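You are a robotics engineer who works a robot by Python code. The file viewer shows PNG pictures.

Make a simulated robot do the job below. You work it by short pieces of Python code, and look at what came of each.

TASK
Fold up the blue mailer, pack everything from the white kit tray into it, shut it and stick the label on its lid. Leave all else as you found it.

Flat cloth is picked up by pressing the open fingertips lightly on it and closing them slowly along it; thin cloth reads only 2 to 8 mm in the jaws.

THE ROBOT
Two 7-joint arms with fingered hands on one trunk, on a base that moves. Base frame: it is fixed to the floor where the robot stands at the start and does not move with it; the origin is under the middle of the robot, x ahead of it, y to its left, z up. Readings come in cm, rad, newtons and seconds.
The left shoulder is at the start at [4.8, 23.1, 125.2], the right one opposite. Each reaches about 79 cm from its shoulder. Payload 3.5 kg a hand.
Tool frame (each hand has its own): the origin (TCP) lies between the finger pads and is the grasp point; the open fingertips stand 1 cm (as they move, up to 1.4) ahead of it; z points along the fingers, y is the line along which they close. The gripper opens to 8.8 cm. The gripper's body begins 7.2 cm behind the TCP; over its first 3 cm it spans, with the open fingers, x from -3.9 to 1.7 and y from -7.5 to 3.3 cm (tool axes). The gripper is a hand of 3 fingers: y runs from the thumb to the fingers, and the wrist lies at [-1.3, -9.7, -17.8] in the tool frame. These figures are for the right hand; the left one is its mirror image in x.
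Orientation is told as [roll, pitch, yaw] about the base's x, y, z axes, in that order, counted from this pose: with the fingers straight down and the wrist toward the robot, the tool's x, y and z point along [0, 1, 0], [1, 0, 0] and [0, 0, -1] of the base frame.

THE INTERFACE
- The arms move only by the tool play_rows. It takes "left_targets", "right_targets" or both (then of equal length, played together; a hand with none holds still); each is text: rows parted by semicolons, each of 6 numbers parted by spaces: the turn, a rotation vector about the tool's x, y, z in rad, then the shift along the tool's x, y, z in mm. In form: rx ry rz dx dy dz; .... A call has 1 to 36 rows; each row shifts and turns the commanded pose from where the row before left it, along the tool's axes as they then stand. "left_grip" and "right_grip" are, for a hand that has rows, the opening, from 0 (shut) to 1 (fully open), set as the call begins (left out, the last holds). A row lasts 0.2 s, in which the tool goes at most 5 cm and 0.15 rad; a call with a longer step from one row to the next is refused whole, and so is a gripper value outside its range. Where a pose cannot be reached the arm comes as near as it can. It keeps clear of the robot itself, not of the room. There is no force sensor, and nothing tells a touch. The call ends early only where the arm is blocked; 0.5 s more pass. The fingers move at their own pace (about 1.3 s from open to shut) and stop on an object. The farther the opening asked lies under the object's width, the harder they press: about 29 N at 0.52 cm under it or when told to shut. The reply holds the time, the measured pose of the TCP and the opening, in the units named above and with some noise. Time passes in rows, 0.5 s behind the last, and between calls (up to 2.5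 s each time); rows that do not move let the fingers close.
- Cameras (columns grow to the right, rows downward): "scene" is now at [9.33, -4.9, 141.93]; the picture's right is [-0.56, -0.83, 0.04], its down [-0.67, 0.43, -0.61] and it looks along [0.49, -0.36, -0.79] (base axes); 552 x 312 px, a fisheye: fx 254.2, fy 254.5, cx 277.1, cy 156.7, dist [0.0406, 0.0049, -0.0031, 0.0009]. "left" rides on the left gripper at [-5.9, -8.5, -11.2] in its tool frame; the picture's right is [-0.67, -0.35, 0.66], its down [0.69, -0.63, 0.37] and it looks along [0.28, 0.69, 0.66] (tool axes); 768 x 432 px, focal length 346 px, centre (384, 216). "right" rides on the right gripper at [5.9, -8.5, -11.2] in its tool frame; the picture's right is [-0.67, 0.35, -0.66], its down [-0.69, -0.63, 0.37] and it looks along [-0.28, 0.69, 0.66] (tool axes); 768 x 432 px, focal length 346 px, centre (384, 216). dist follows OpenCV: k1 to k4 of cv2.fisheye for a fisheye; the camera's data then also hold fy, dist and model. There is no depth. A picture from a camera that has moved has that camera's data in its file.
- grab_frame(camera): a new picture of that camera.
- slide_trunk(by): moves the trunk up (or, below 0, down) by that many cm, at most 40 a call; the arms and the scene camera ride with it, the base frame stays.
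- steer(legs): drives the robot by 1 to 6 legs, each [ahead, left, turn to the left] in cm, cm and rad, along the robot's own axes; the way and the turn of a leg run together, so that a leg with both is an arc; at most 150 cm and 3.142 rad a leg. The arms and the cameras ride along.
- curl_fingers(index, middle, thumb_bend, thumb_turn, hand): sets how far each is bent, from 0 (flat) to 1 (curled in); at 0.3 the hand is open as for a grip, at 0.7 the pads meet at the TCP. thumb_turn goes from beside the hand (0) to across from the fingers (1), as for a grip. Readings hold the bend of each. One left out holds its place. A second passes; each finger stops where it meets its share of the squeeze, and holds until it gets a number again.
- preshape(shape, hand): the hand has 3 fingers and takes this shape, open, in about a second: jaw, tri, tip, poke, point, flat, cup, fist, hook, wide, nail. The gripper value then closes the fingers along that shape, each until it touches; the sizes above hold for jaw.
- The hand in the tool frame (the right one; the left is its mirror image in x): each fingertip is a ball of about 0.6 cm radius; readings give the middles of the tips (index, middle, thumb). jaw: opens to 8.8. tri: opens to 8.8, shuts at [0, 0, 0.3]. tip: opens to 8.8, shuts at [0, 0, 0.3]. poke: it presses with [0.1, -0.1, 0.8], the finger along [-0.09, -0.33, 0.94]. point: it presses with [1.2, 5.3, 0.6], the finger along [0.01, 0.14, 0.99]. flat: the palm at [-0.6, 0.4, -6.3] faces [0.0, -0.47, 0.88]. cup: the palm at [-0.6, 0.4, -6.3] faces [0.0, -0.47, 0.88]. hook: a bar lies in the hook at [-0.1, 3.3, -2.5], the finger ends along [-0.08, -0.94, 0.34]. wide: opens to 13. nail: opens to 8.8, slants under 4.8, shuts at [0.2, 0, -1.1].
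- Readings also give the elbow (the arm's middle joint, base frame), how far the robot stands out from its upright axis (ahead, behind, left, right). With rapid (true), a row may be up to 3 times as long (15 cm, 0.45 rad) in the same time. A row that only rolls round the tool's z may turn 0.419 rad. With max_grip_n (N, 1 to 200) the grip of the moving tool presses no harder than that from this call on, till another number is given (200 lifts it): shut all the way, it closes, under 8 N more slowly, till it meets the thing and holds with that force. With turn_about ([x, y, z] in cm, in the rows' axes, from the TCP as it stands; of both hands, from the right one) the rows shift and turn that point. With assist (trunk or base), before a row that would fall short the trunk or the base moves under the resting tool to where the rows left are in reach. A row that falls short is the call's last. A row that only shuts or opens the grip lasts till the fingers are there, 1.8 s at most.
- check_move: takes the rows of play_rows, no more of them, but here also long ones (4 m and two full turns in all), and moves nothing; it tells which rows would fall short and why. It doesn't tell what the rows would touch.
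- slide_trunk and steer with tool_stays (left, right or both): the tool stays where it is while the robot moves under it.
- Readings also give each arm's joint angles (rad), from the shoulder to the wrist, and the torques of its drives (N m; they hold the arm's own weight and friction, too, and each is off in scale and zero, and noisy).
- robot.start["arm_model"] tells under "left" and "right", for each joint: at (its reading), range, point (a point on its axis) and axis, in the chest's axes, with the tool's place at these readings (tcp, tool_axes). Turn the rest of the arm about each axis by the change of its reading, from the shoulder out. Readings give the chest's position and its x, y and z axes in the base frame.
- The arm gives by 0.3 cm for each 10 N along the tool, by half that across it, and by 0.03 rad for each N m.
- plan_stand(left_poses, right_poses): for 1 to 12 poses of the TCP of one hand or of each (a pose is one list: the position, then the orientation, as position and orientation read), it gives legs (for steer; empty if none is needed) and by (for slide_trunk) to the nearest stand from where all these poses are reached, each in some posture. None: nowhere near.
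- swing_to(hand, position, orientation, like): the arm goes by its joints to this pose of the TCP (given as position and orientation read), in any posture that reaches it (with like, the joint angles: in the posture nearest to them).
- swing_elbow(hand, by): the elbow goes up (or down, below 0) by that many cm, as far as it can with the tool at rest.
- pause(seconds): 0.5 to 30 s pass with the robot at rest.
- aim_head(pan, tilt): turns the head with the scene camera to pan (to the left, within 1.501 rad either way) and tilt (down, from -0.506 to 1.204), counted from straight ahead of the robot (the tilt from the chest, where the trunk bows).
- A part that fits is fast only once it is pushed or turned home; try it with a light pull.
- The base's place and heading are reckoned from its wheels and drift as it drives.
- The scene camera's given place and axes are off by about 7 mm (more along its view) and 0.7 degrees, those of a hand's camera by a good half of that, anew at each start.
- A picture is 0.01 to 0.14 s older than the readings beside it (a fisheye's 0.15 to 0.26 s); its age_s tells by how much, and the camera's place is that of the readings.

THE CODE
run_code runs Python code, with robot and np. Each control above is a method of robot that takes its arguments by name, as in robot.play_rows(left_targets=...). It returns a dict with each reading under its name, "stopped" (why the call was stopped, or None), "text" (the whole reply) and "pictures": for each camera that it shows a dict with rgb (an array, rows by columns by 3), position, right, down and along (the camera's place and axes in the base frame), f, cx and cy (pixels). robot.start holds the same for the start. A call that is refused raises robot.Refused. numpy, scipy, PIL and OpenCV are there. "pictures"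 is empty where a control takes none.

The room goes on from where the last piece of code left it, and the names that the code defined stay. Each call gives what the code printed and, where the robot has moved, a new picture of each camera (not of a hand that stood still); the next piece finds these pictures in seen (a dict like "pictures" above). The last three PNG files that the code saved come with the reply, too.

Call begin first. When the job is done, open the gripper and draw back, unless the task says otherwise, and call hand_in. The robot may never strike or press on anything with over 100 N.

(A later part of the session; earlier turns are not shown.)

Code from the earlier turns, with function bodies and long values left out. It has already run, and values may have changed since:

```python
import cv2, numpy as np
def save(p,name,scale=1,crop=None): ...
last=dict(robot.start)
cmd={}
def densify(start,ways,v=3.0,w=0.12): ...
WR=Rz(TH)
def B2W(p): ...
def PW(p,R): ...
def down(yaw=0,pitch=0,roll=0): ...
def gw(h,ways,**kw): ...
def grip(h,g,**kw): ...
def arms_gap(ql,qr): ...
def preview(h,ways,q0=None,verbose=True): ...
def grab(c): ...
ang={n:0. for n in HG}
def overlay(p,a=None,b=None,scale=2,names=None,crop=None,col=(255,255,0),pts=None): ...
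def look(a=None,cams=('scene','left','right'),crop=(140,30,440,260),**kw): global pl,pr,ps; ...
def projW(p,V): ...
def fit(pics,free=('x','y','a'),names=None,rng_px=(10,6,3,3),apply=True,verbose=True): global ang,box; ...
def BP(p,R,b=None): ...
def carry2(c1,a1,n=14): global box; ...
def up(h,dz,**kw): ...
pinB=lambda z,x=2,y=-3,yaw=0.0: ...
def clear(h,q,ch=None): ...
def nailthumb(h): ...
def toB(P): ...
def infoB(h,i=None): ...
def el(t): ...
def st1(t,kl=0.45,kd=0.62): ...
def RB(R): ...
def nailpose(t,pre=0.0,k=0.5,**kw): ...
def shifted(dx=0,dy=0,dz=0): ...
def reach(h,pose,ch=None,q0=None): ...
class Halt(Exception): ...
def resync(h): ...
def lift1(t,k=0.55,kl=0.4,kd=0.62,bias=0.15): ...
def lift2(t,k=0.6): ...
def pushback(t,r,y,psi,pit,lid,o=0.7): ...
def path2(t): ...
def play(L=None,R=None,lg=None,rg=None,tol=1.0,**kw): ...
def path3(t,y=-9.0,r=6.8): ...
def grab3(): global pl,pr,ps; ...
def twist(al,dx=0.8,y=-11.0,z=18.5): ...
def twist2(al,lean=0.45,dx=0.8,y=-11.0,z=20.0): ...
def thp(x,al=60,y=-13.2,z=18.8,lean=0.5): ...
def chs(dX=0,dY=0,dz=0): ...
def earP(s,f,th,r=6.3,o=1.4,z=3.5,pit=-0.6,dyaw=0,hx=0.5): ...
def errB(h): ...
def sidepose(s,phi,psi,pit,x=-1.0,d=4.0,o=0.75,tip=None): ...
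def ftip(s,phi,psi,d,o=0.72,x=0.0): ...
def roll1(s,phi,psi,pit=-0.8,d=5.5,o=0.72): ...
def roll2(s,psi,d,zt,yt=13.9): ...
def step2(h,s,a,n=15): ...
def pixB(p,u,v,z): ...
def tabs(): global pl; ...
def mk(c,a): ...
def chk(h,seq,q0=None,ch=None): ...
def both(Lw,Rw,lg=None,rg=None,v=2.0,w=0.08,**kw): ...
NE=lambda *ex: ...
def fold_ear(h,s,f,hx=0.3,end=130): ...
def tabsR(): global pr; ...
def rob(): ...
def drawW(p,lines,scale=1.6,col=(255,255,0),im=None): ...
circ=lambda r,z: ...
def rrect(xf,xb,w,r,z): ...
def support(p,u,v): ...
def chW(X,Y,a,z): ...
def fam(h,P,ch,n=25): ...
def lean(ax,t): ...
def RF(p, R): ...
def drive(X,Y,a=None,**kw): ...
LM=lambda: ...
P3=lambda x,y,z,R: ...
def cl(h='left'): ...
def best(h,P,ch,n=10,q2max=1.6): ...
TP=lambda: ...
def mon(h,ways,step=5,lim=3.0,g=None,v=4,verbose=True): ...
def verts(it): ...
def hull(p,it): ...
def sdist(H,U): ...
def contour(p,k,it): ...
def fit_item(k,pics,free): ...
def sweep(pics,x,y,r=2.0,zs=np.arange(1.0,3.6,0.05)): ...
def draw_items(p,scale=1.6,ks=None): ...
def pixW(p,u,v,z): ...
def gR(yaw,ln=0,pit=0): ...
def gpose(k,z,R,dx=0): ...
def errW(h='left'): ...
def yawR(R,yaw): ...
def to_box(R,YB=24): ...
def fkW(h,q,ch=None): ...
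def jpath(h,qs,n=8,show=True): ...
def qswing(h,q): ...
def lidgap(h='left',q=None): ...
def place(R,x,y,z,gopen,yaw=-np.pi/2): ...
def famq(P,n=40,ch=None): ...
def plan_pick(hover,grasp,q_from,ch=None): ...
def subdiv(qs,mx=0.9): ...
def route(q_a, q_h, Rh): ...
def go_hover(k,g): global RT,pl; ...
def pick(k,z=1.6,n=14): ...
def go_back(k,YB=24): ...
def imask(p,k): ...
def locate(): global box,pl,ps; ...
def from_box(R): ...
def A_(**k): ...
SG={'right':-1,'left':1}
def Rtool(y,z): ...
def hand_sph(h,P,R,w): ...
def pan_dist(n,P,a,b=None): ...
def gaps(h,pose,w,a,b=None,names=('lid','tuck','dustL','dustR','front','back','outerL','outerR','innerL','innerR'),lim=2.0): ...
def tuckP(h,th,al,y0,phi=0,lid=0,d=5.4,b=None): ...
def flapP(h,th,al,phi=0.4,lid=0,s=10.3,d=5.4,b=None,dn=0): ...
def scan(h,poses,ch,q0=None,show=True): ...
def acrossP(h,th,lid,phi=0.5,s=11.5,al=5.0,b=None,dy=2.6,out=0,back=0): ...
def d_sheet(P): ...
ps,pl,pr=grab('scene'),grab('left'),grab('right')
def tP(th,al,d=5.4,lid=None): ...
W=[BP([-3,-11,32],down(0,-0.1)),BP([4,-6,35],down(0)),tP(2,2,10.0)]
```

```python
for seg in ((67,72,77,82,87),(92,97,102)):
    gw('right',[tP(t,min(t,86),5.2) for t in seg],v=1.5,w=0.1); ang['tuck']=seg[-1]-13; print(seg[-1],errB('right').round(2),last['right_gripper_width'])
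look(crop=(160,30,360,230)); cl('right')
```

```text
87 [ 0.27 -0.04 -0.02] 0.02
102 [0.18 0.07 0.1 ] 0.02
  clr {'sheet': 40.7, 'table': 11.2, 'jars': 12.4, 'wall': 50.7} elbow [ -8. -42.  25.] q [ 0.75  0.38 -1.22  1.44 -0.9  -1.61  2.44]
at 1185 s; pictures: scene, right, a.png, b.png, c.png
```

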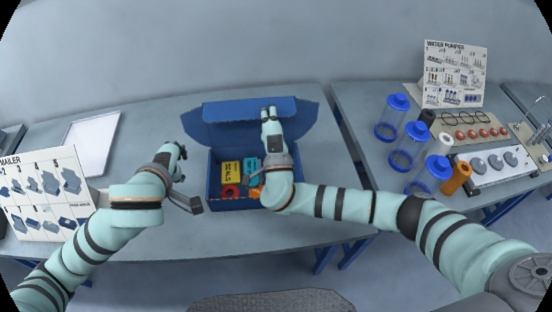

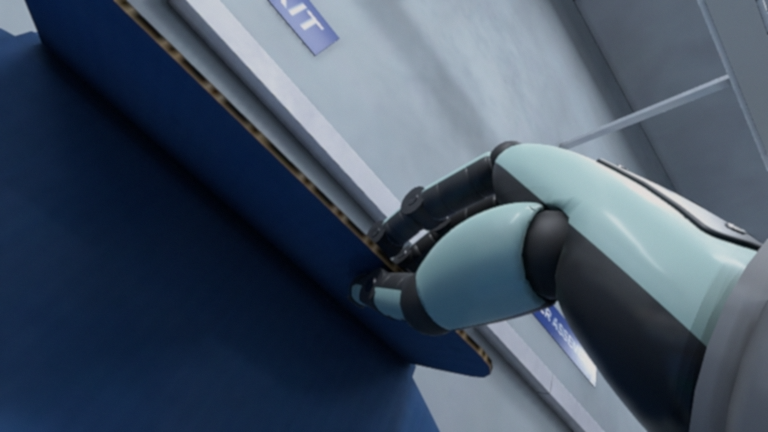

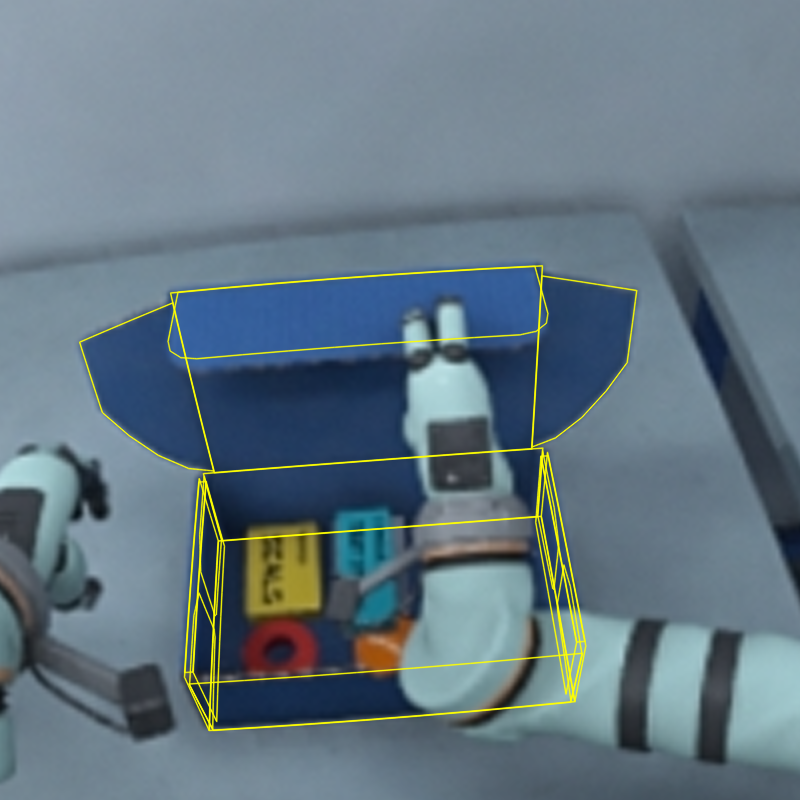

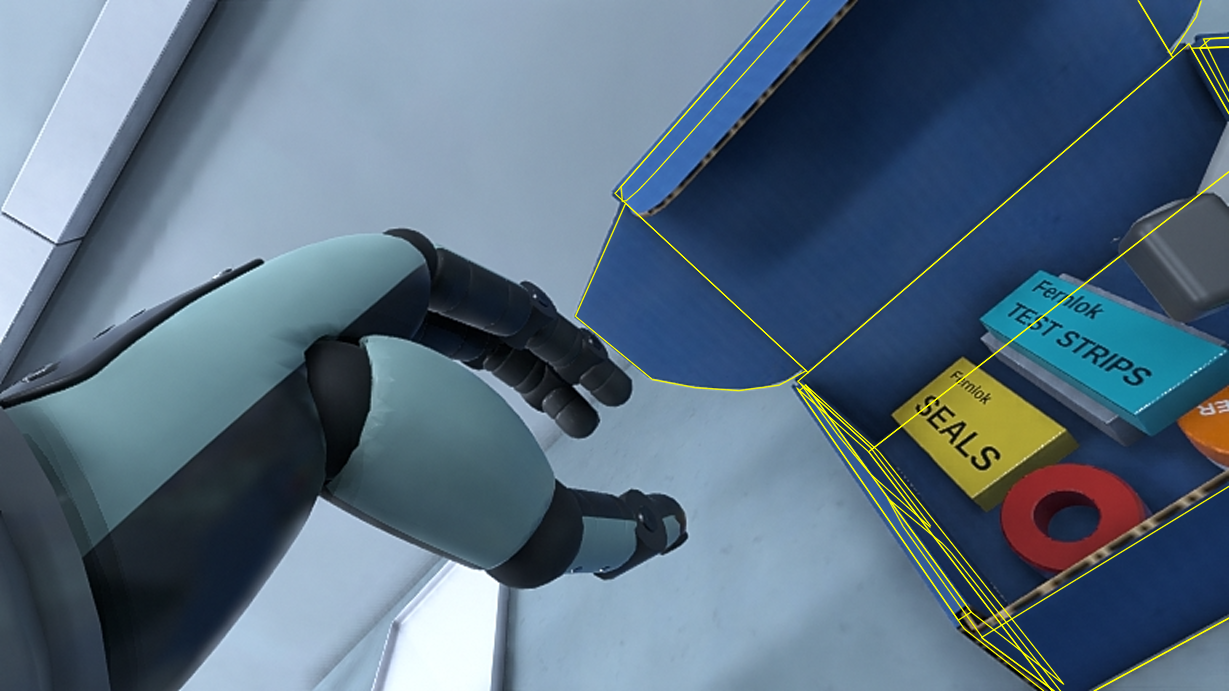

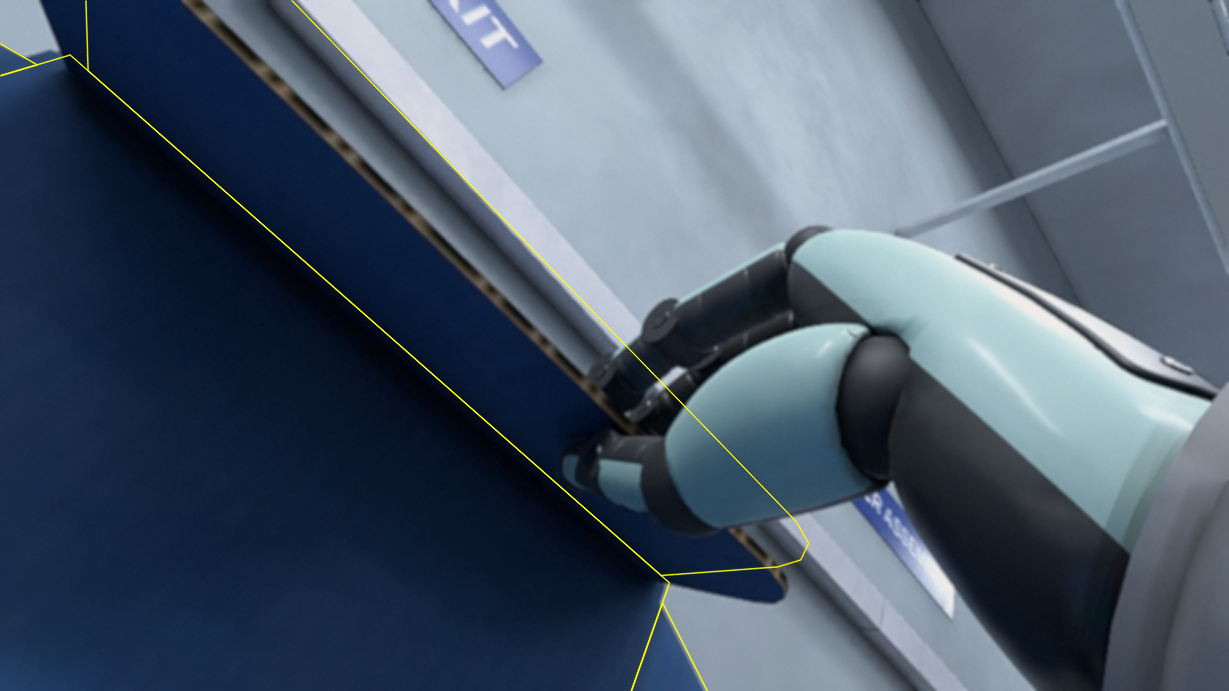

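```python
gw('right',[tP(t,86,5.2) for t in (106,110,114)],v=1.0,w=0.1); print(errB('right').round(2)); A=grab('left')
gw('right',[tP(t,min(t,86),5.2) for t in (104,94,86)],v=1.5,w=0.1)
gw('right',[tP(80,80,5.2)],g=0.45,v=1); grip('right',0.45)
gw('right',[tP(76,72,8),tP(74,62,12)],v=1.5)
ang['tuck']=72
ps,pl,pr=grab('scene'),grab('left'),grab('right')
fit([pl,pr,ps],free=('x','y','a','lid','tuck'),rng_px=(8,5,3,3))
look(crop=(160,30,360,230)); save(overlay(A,A_(tuck=110),scale=1.2),'a.png')
```

```text
[-0.    0.04  0.18]
fit [ 20.65 -12.96] -0.0617 {'lid': np.float64(-0.6), 'tuck': np.float64(73.9)} n 403 med 0.41
at 1190 s; pictures: scene, right, b.png, c.png, a.png
```

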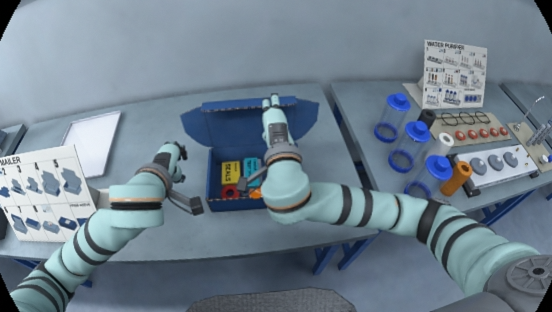

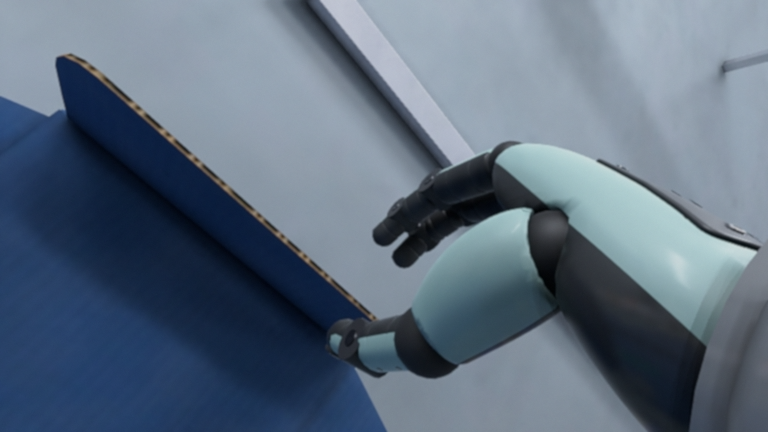

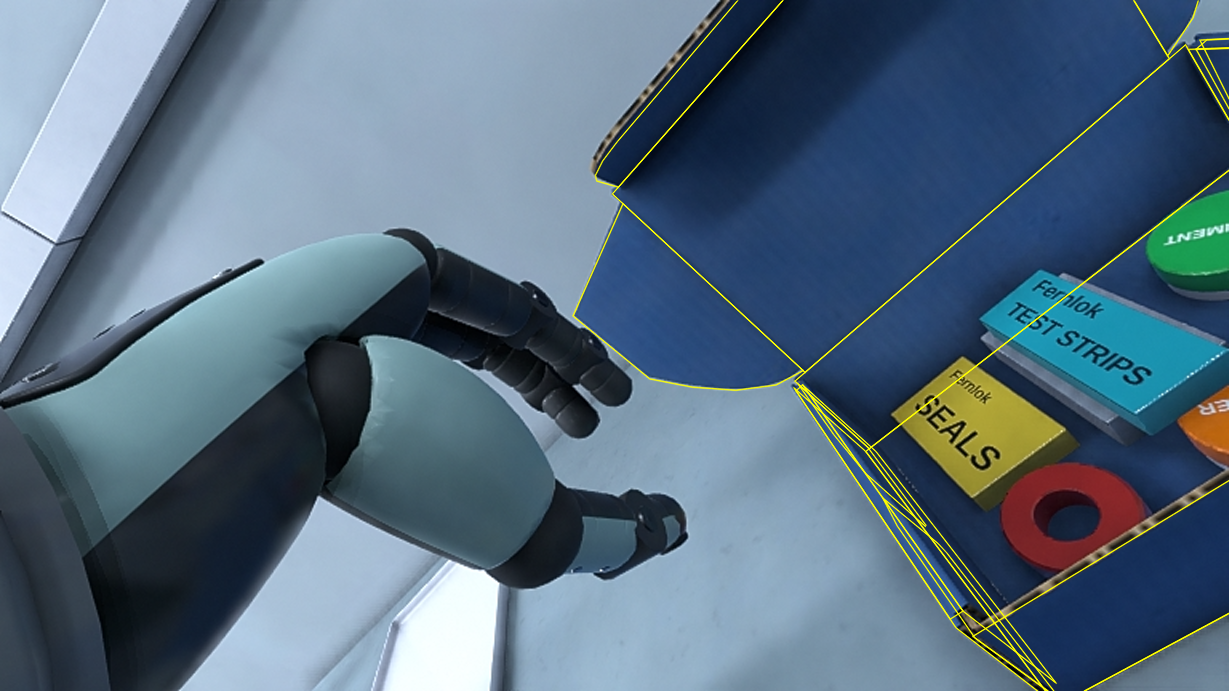

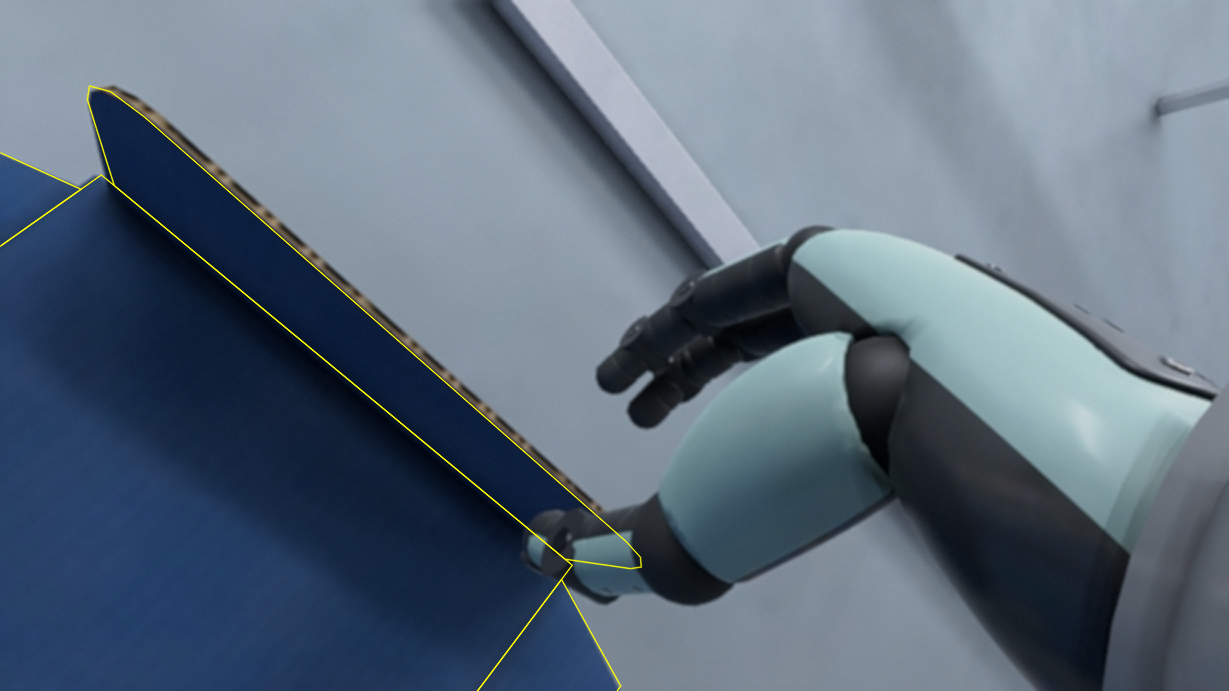

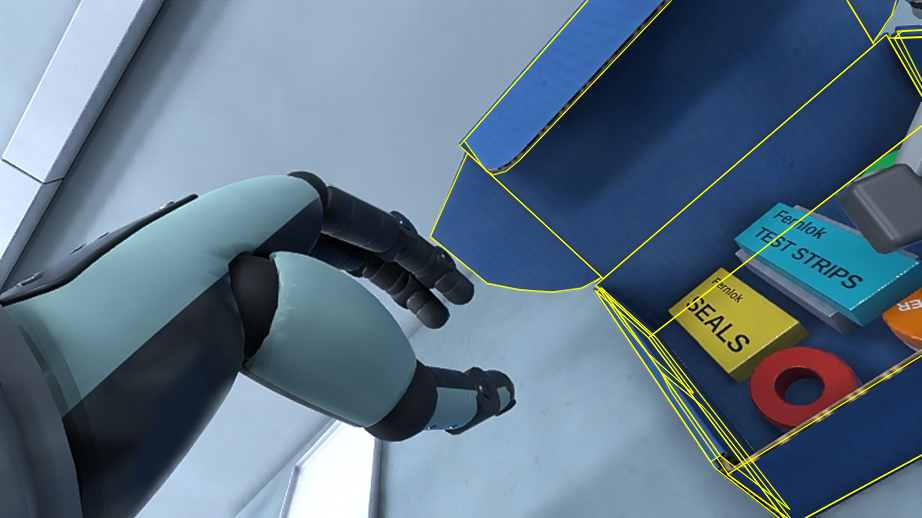

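```python
ang['tuck']=72.5
def chk(h,ways,w,a=None,start=None,lim=2.5):
    if isinstance(ways,tuple): ways=[ways]
    P=densify(PW(*start) if start is not None else cmd[h],[PW(*x) for x in ways],1.5,0.1); o={}
    for i,(p,R) in enumerate(P):
        for k,v in gaps(h,(B2W(p),WR.T@R),w,a or ang,lim=lim).items():
            v=v if isinstance(v,tuple) else (v,0)
            if k not in o or v[0]<o[k][0]: o[k]=(v[0],v[1],'%d/%d'%(i,len(P)))
    print(h,'gaps',o); return o
PH=0.5
def fP(h,th,al,**k): k.setdefault('lid',ang['lid']); return flapP(h,th,al,PH,**k)
th0={'right':-5,'left':1}
Wf={}
for h in('left','right'):
    sg=SG[h]; via=BP([-2,sg*17,28],Rtool([1,sg*0.3,0.3],[0.45,-sg*0.5,-0.7]))
    Wf[h]=[via,fP(h,th0[h],th0[h],s=18)]
    chk(h,Wf[h]+[fP(h,th0[h],th0[h])],4.0); preview(h,Wf[h]+[fP(h,th0[h],th0[h])]+[fP(h,t,min(t,65)) for t in range(10,111,10)])
```

```text
left gaps {'dustL': (1.7, 24, '18/22')}
left preview {'sheet': 6.0, 'table': 17.1, 'jars': 47.2, 'wall': 35.2} gap -1.0 ikerr 0.02 margin 0.13 q [ 0.33 -0.05 -0.36  1.74 -0.28 -1.37  2.37]
right gaps {'dustR': (1.5, 12, '21/25')}
right preview {'sheet': 45.6, 'table': 18.1, 'jars': 5.7, 'wall': 36.9} gap 7.2 ikerr 0.02 margin 0.25 q [ 0.36  0.02 -0.43  1.75 -0.23 -1.45  2.48]
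at 1190 s; pictures: none, as the robot has not moved
```

```python
mon('right',Wf['right'],step=12,g=0.45)
mon('left',Wf['left'],step=12,g=0.45)
ps,pl,pr=grab('scene'),grab('left'),grab('right')
fit([pl,pr,ps],free=('x','y','a','lid','tuck','dustL','dustR'),rng_px=(6,4,3,3),apply=False)
look(crop=(160,30,360,230))
```

```text
min sheet 48.3  clr {'sheet': 67.5, 'table': 26.9, 'jars': 10.8, 'wall': 36.8} elbow [ -7. -53.  34.] q [ 0.86  0.79 -0.61  1.17  2.15 -0.9   0.56]
  min sheet 7.4  clr {'sheet': 7.4, 'table': 24.6, 'jars': 64.4, 'wall': 35.1} elbow [-4. 28. 30.] q [ 0.75  0.7  -0.36  1.28  1.84 -1.    0.78]
fit [ 20.69 -13.13] -0.0566 {'lid': np.float64(-0.3), 'tuck': np.float64(71.2), 'dustL': np.float64(0.6), 'dustR': np.float64(-4.7)} n 597 med 0.44
at 1201 s; pictures: scene, right, left, a.png, b.png, c.png
```

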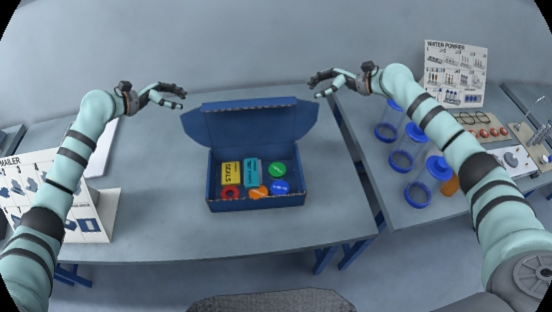

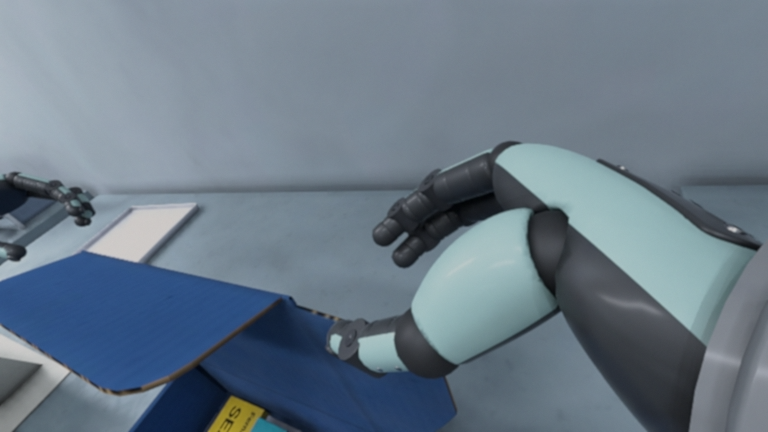

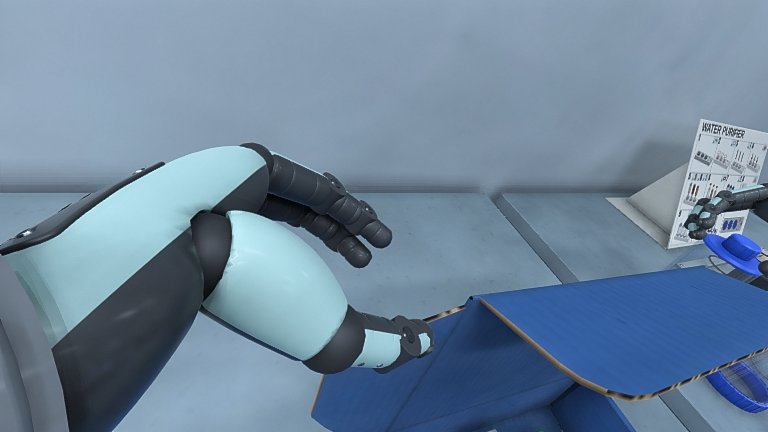

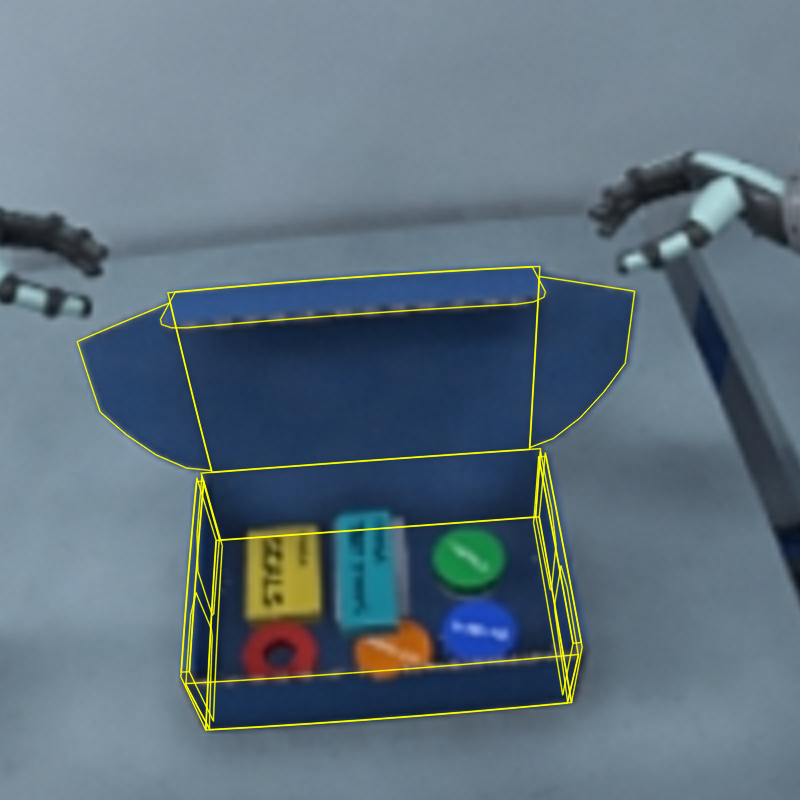

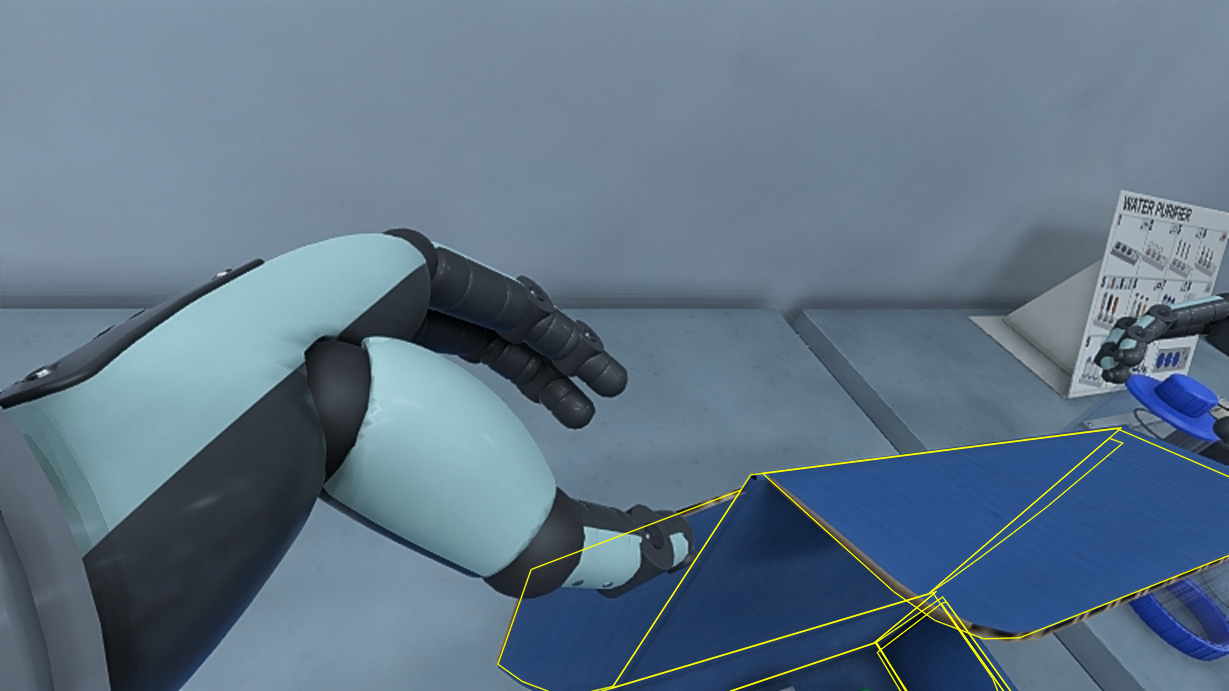

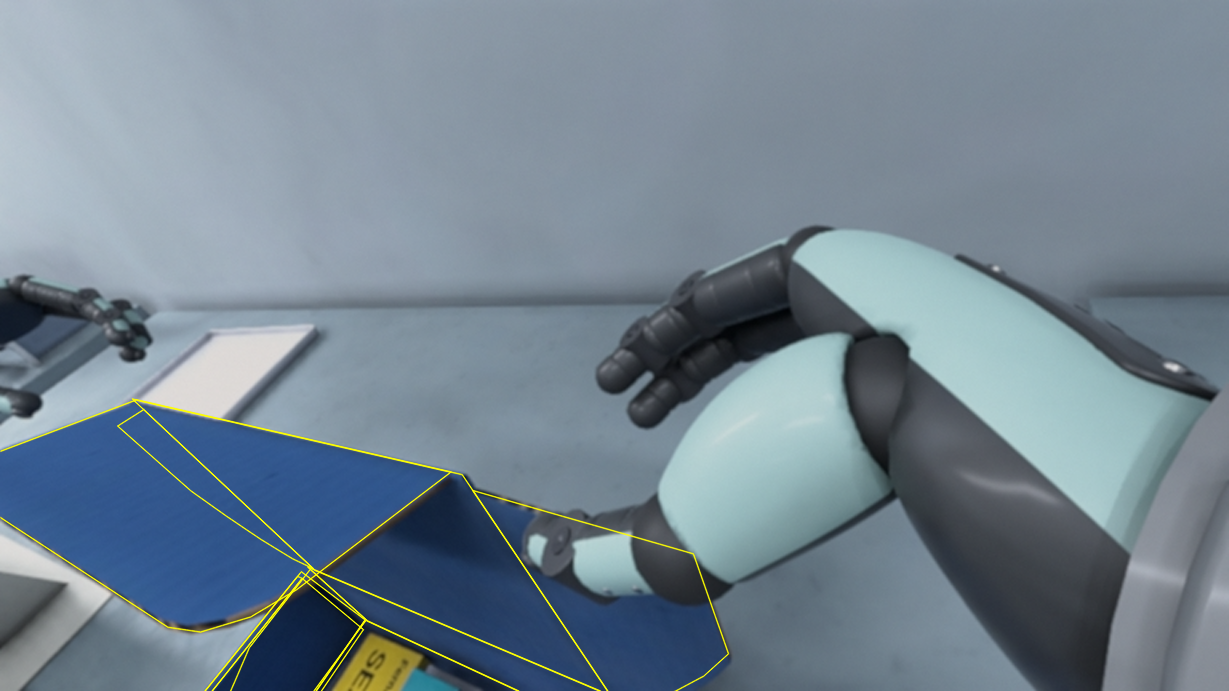

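```python
box=mk(np.array([20.68,-13.08]),-0.058); ang.update(lid=-0.4,tuck=71.5,dustL=0.6,dustR=-4.7)
H2=('left','right')
both(*[[fP(h,th0[h],th0[h],s=13.5,d=5.4),fP(h,th0[h],th0[h],s=10.6,d=5.4)] for h in H2],v=1.5)
print([errB(h).round(2) for h in H2])
play(L=[cmd['left']],R=[cmd['right']],lg=0,rg=0,max_grip_n=16); print([last[h+'_gripper_width'] for h in H2],[errB(h).round(2) for h in H2])
both(*[fP(h,2,10,s=10.6) for h in H2],v=1,w=0.08)
for seg in ((7,12,17,22,27,32),(37,42,47,52,57,62)):
    both(*[[fP(h,t,min(t+7,64),s=10.6,d=5.3) for t in seg] for h in H2],v=1.5,w=0.1); print(seg[-1],[errB(h).round(2) for h in H2])
ang.update(dustL=52,dustR=52)
look(crop=(160,30,360,230)); cl('left'); cl('right')
```

```text
[array([-0.09, -0.09,  0.12]), array([ 0.18,  0.23, -0.24])]
[0.0, 0.03] [array([-0.06, -0.09,  0.08]), array([ 0.09,  0.16, -0.25])]
32 [array([-0.08,  0.02,  0.1 ]), array([ 0.16, -0.18, -0.17])]
62 [array([0.28, 0.19, 0.18]), array([ 0.14, -0.05, -0.09])]
  clr {'sheet': 24.5, 'table': 16.9, 'jars': 51.9, 'wall': 46.9} elbow [-15.  15.  18.] q [ 0.35  0.14 -0.37  1.81 -0.12 -1.4   2.41]
  clr {'sheet': 52.2, 'table': 18.3, 'jars': 20.2, 'wall': 49.0} elbow [-17. -38.  18.] q [ 0.36  0.17 -0.41  1.81 -0.1  -1.44  2.48]
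at 1211 s; pictures: scene, right, left, a.png, b.png, c.png
```

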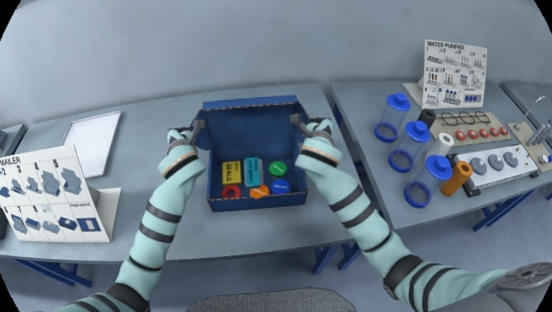

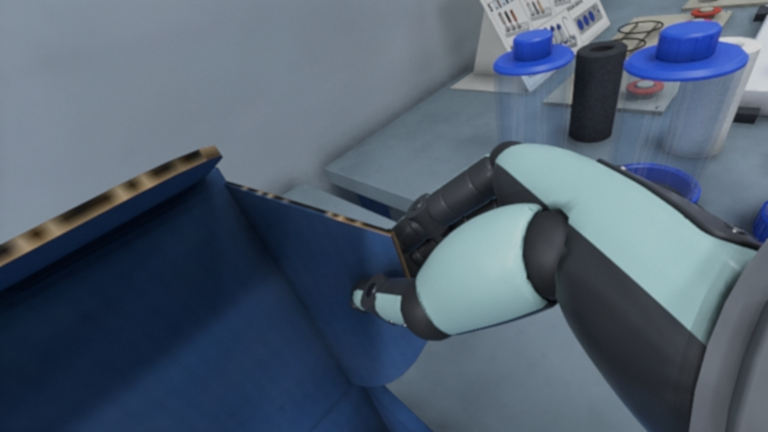

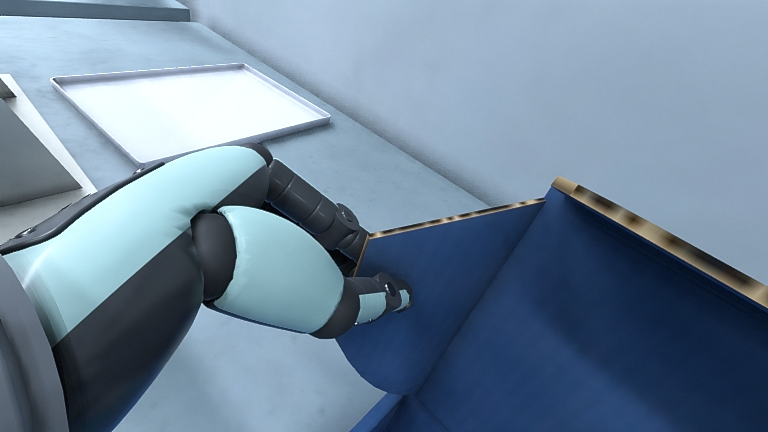

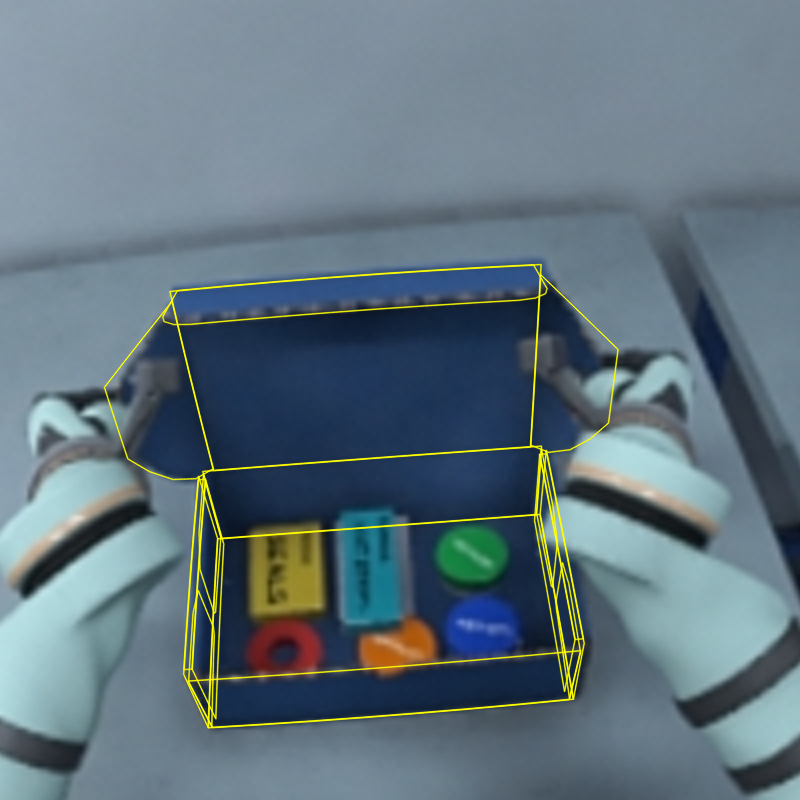

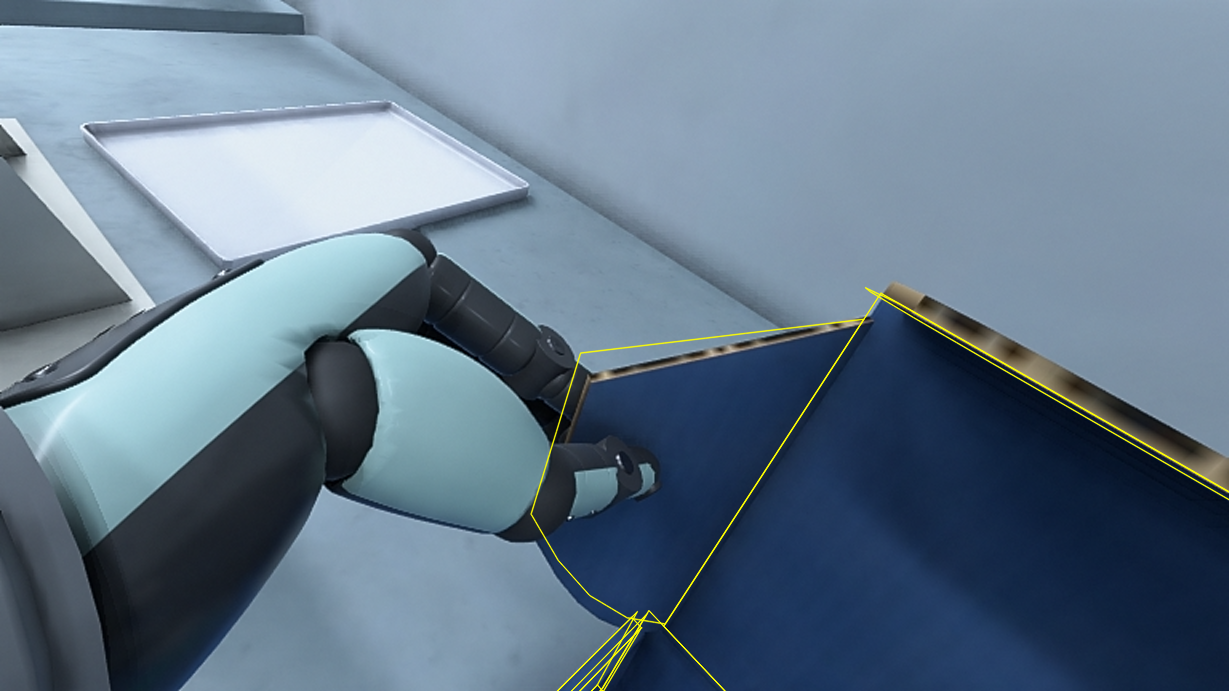

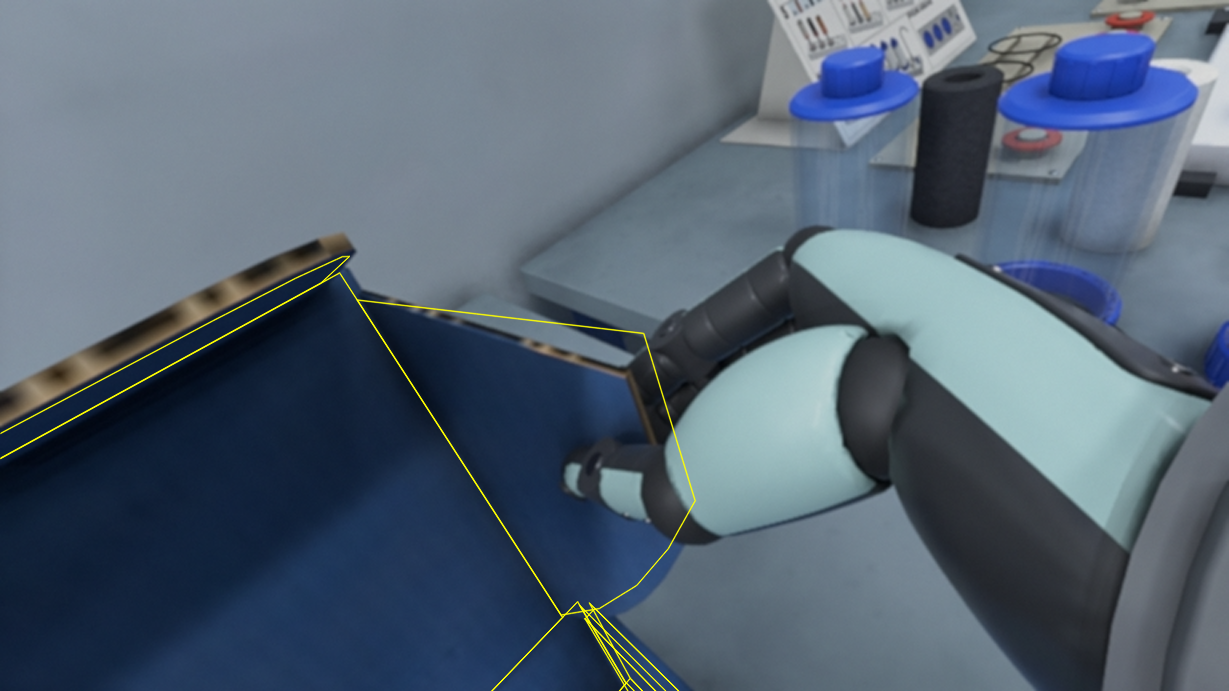

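```python
for seg in ((67,72,77,82),(87,92,97,102)):
    both(*[[fP(h,t,66,s=10.6,d=5.2) for t in seg] for h in H2],v=1.2,w=0.1); print(seg[-1],[errB(h).round(2) for h in H2],[last[h+'_gripper_width'] for h in H2],'gap',arms_gap(last['left_joint angles'],last['right_joint angles']).round(1))
ang.update(dustL=98,dustR=98)
look(crop=(160,30,360,230)); cl('left'); cl('right')
```

```text
82 [array([0.07, 0.19, 0.16]), array([ 0.31, -0.29, -0.17])] [0.0, 0.06] gap 9.8
102 [array([0.02, 0.41, 0.23]), array([ 0.19, -0.48,  0.07])] [0.0, 0.27] gap 6.2
  clr {'sheet': 27.2, 'table': 17.0, 'jars': 47.8, 'wall': 47.9} elbow [-15.  12.  18.] q [ 0.35  0.03 -0.41  1.77 -0.24 -1.46  2.47]
  clr {'sheet': 48.5, 'table': 18.1, 'jars': 22.1, 'wall': 49.3} elbow [-16. -35.  18.] q [ 0.39  0.07 -0.46  1.75 -0.21 -1.52  2.56]
at 1213 s; pictures: scene, right, left, a.png, b.png, c.png
```

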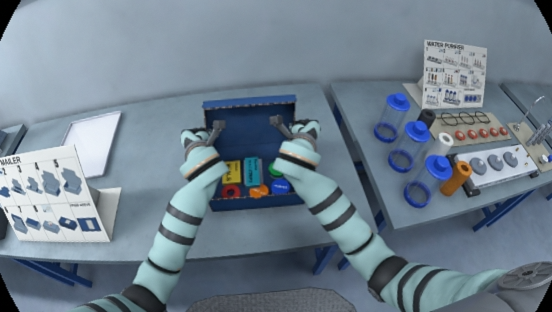

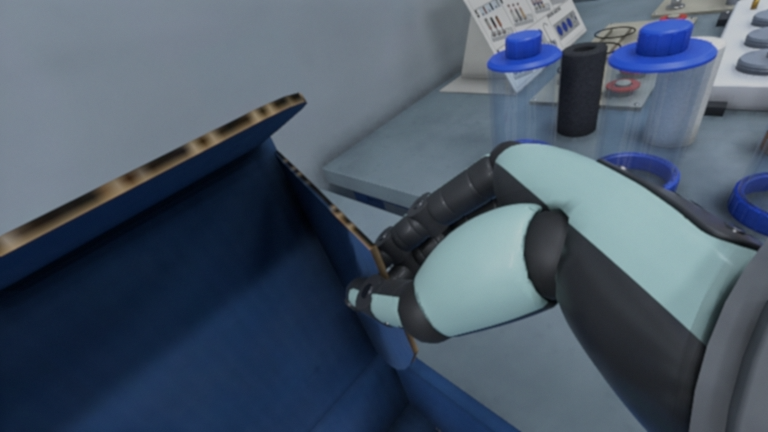

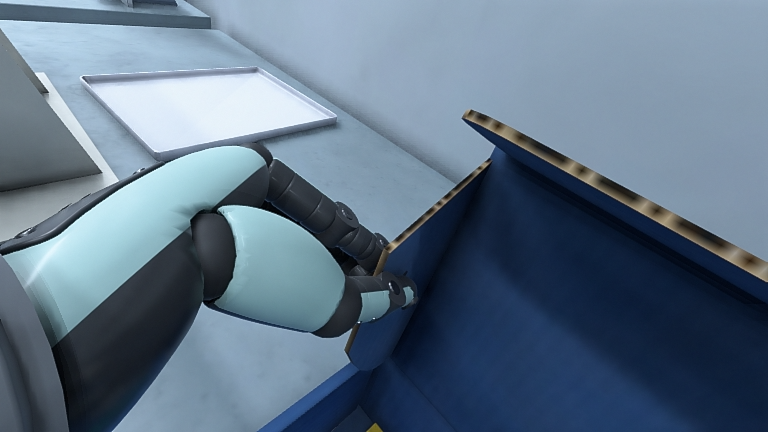

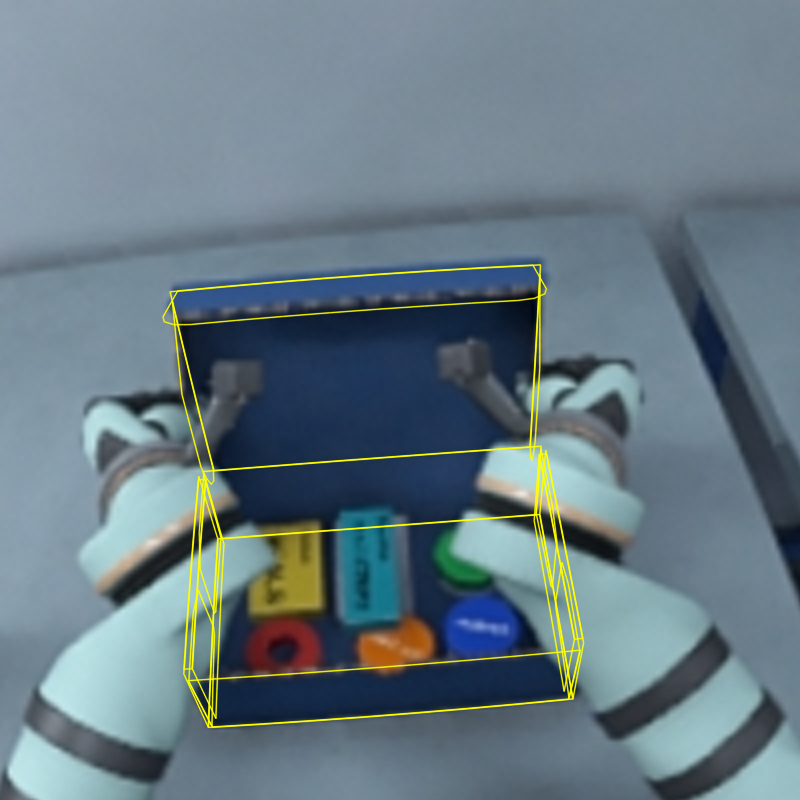

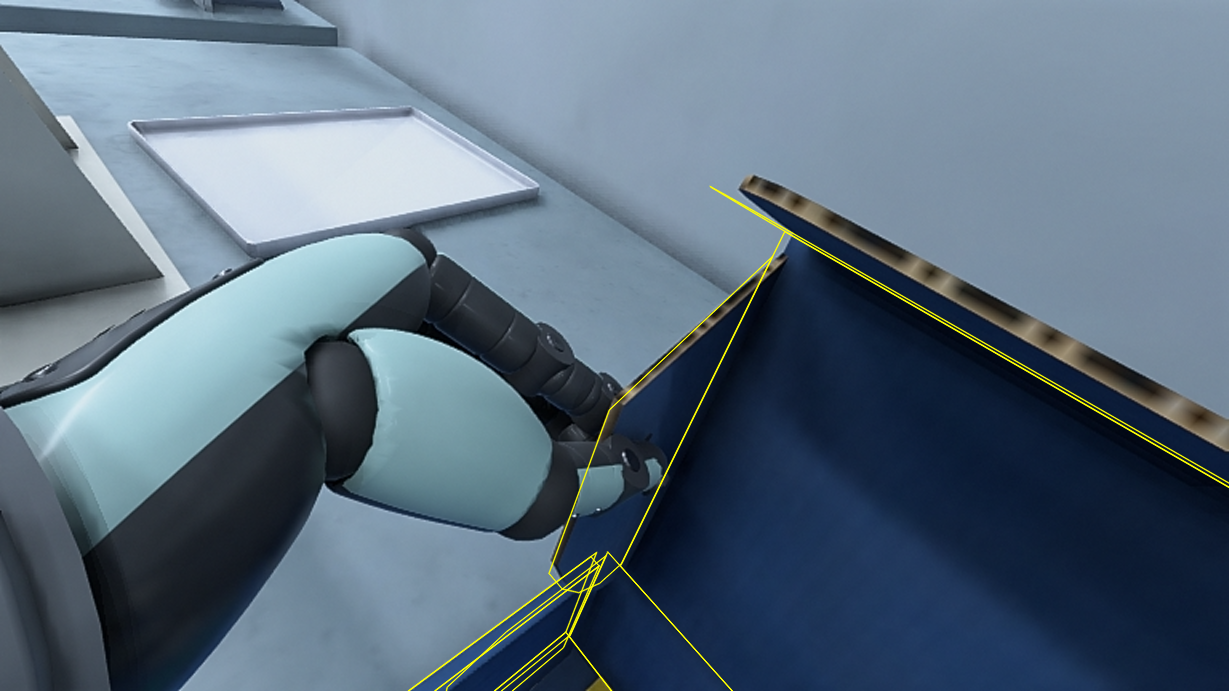

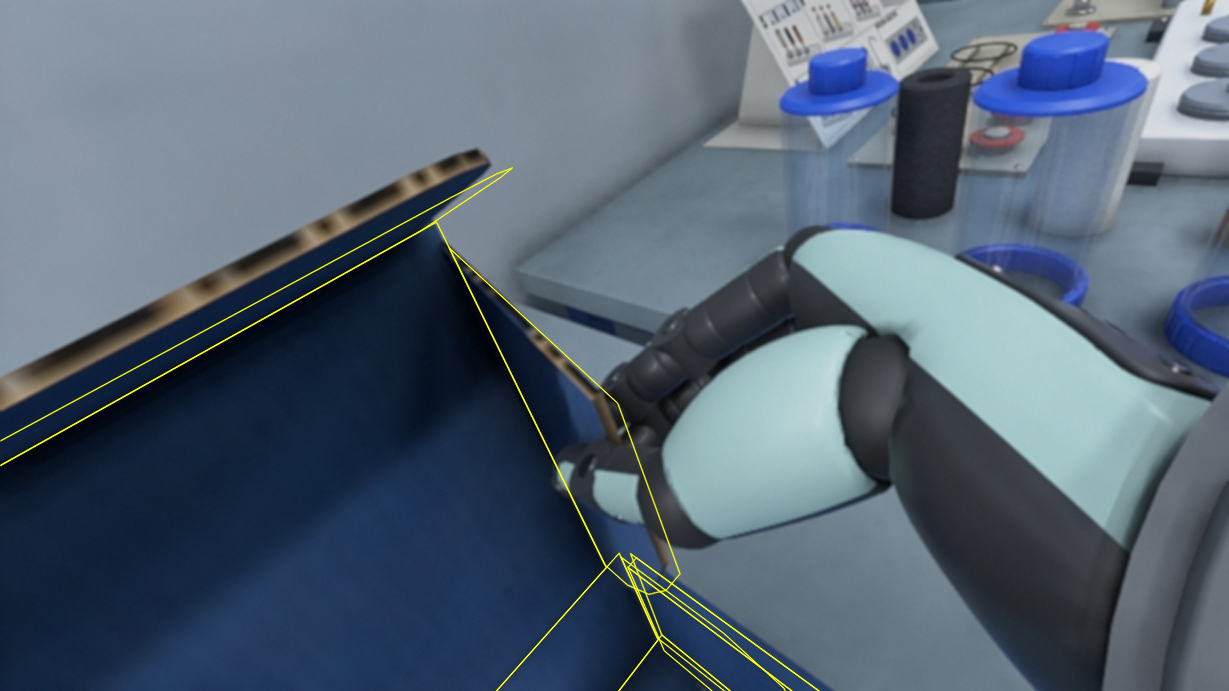

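```python
both(*[[fP(h,t,66,s=10.6,d=5.1) for t in (106,110,114)] for h in H2],v=1.0,w=0.1); print([errB(h).round(2) for h in H2],[last[h+'_gripper_width'] for h in H2],'gap',arms_gap(last['left_joint angles'],last['right_joint angles']).round(1))
A=np.vstack([overlay(grab(h),A_(dustL=108,dustR=108,lid=-3),scale=1) for h in H2])
both(*[[fP(h,t,66,s=10.6,d=5.2) for t in (102,92,82,76)] for h in H2],v=1.5,w=0.1)
play(L=[cmd['left']],R=[cmd['right']],lg=0.45,rg=0.45)
both(*[[fP(h,72,64,s=10.8,d=7),fP(h,70,56,s=12,d=10.5)] for h in H2],v=1.5,w=0.1)
ang.update(dustL=70,dustR=70)
ps,pl,pr=grab('scene'),grab('left'),grab('right')
fit([pl,pr,ps],free=('x','y','a','lid','tuck','dustL','dustR'),rng_px=(10,6,3,3))
look(crop=(160,30,360,230)); save(A,'a.png')
```

```text
[array([-0.13,  0.49,  0.18]), array([ 0.13, -0.55, -0.03])] [0.0, 0.37] gap 3.8
fit [ 21.01 -13.35] -0.0475 {'lid': np.float64(-0.8), 'tuck': np.float64(71.8), 'dustL': np.float64(67.6), 'dustR': np.float64(70.9)} n 478 med 0.45
at 1219 s; pictures: scene, right, left, b.png, c.png, a.png
```

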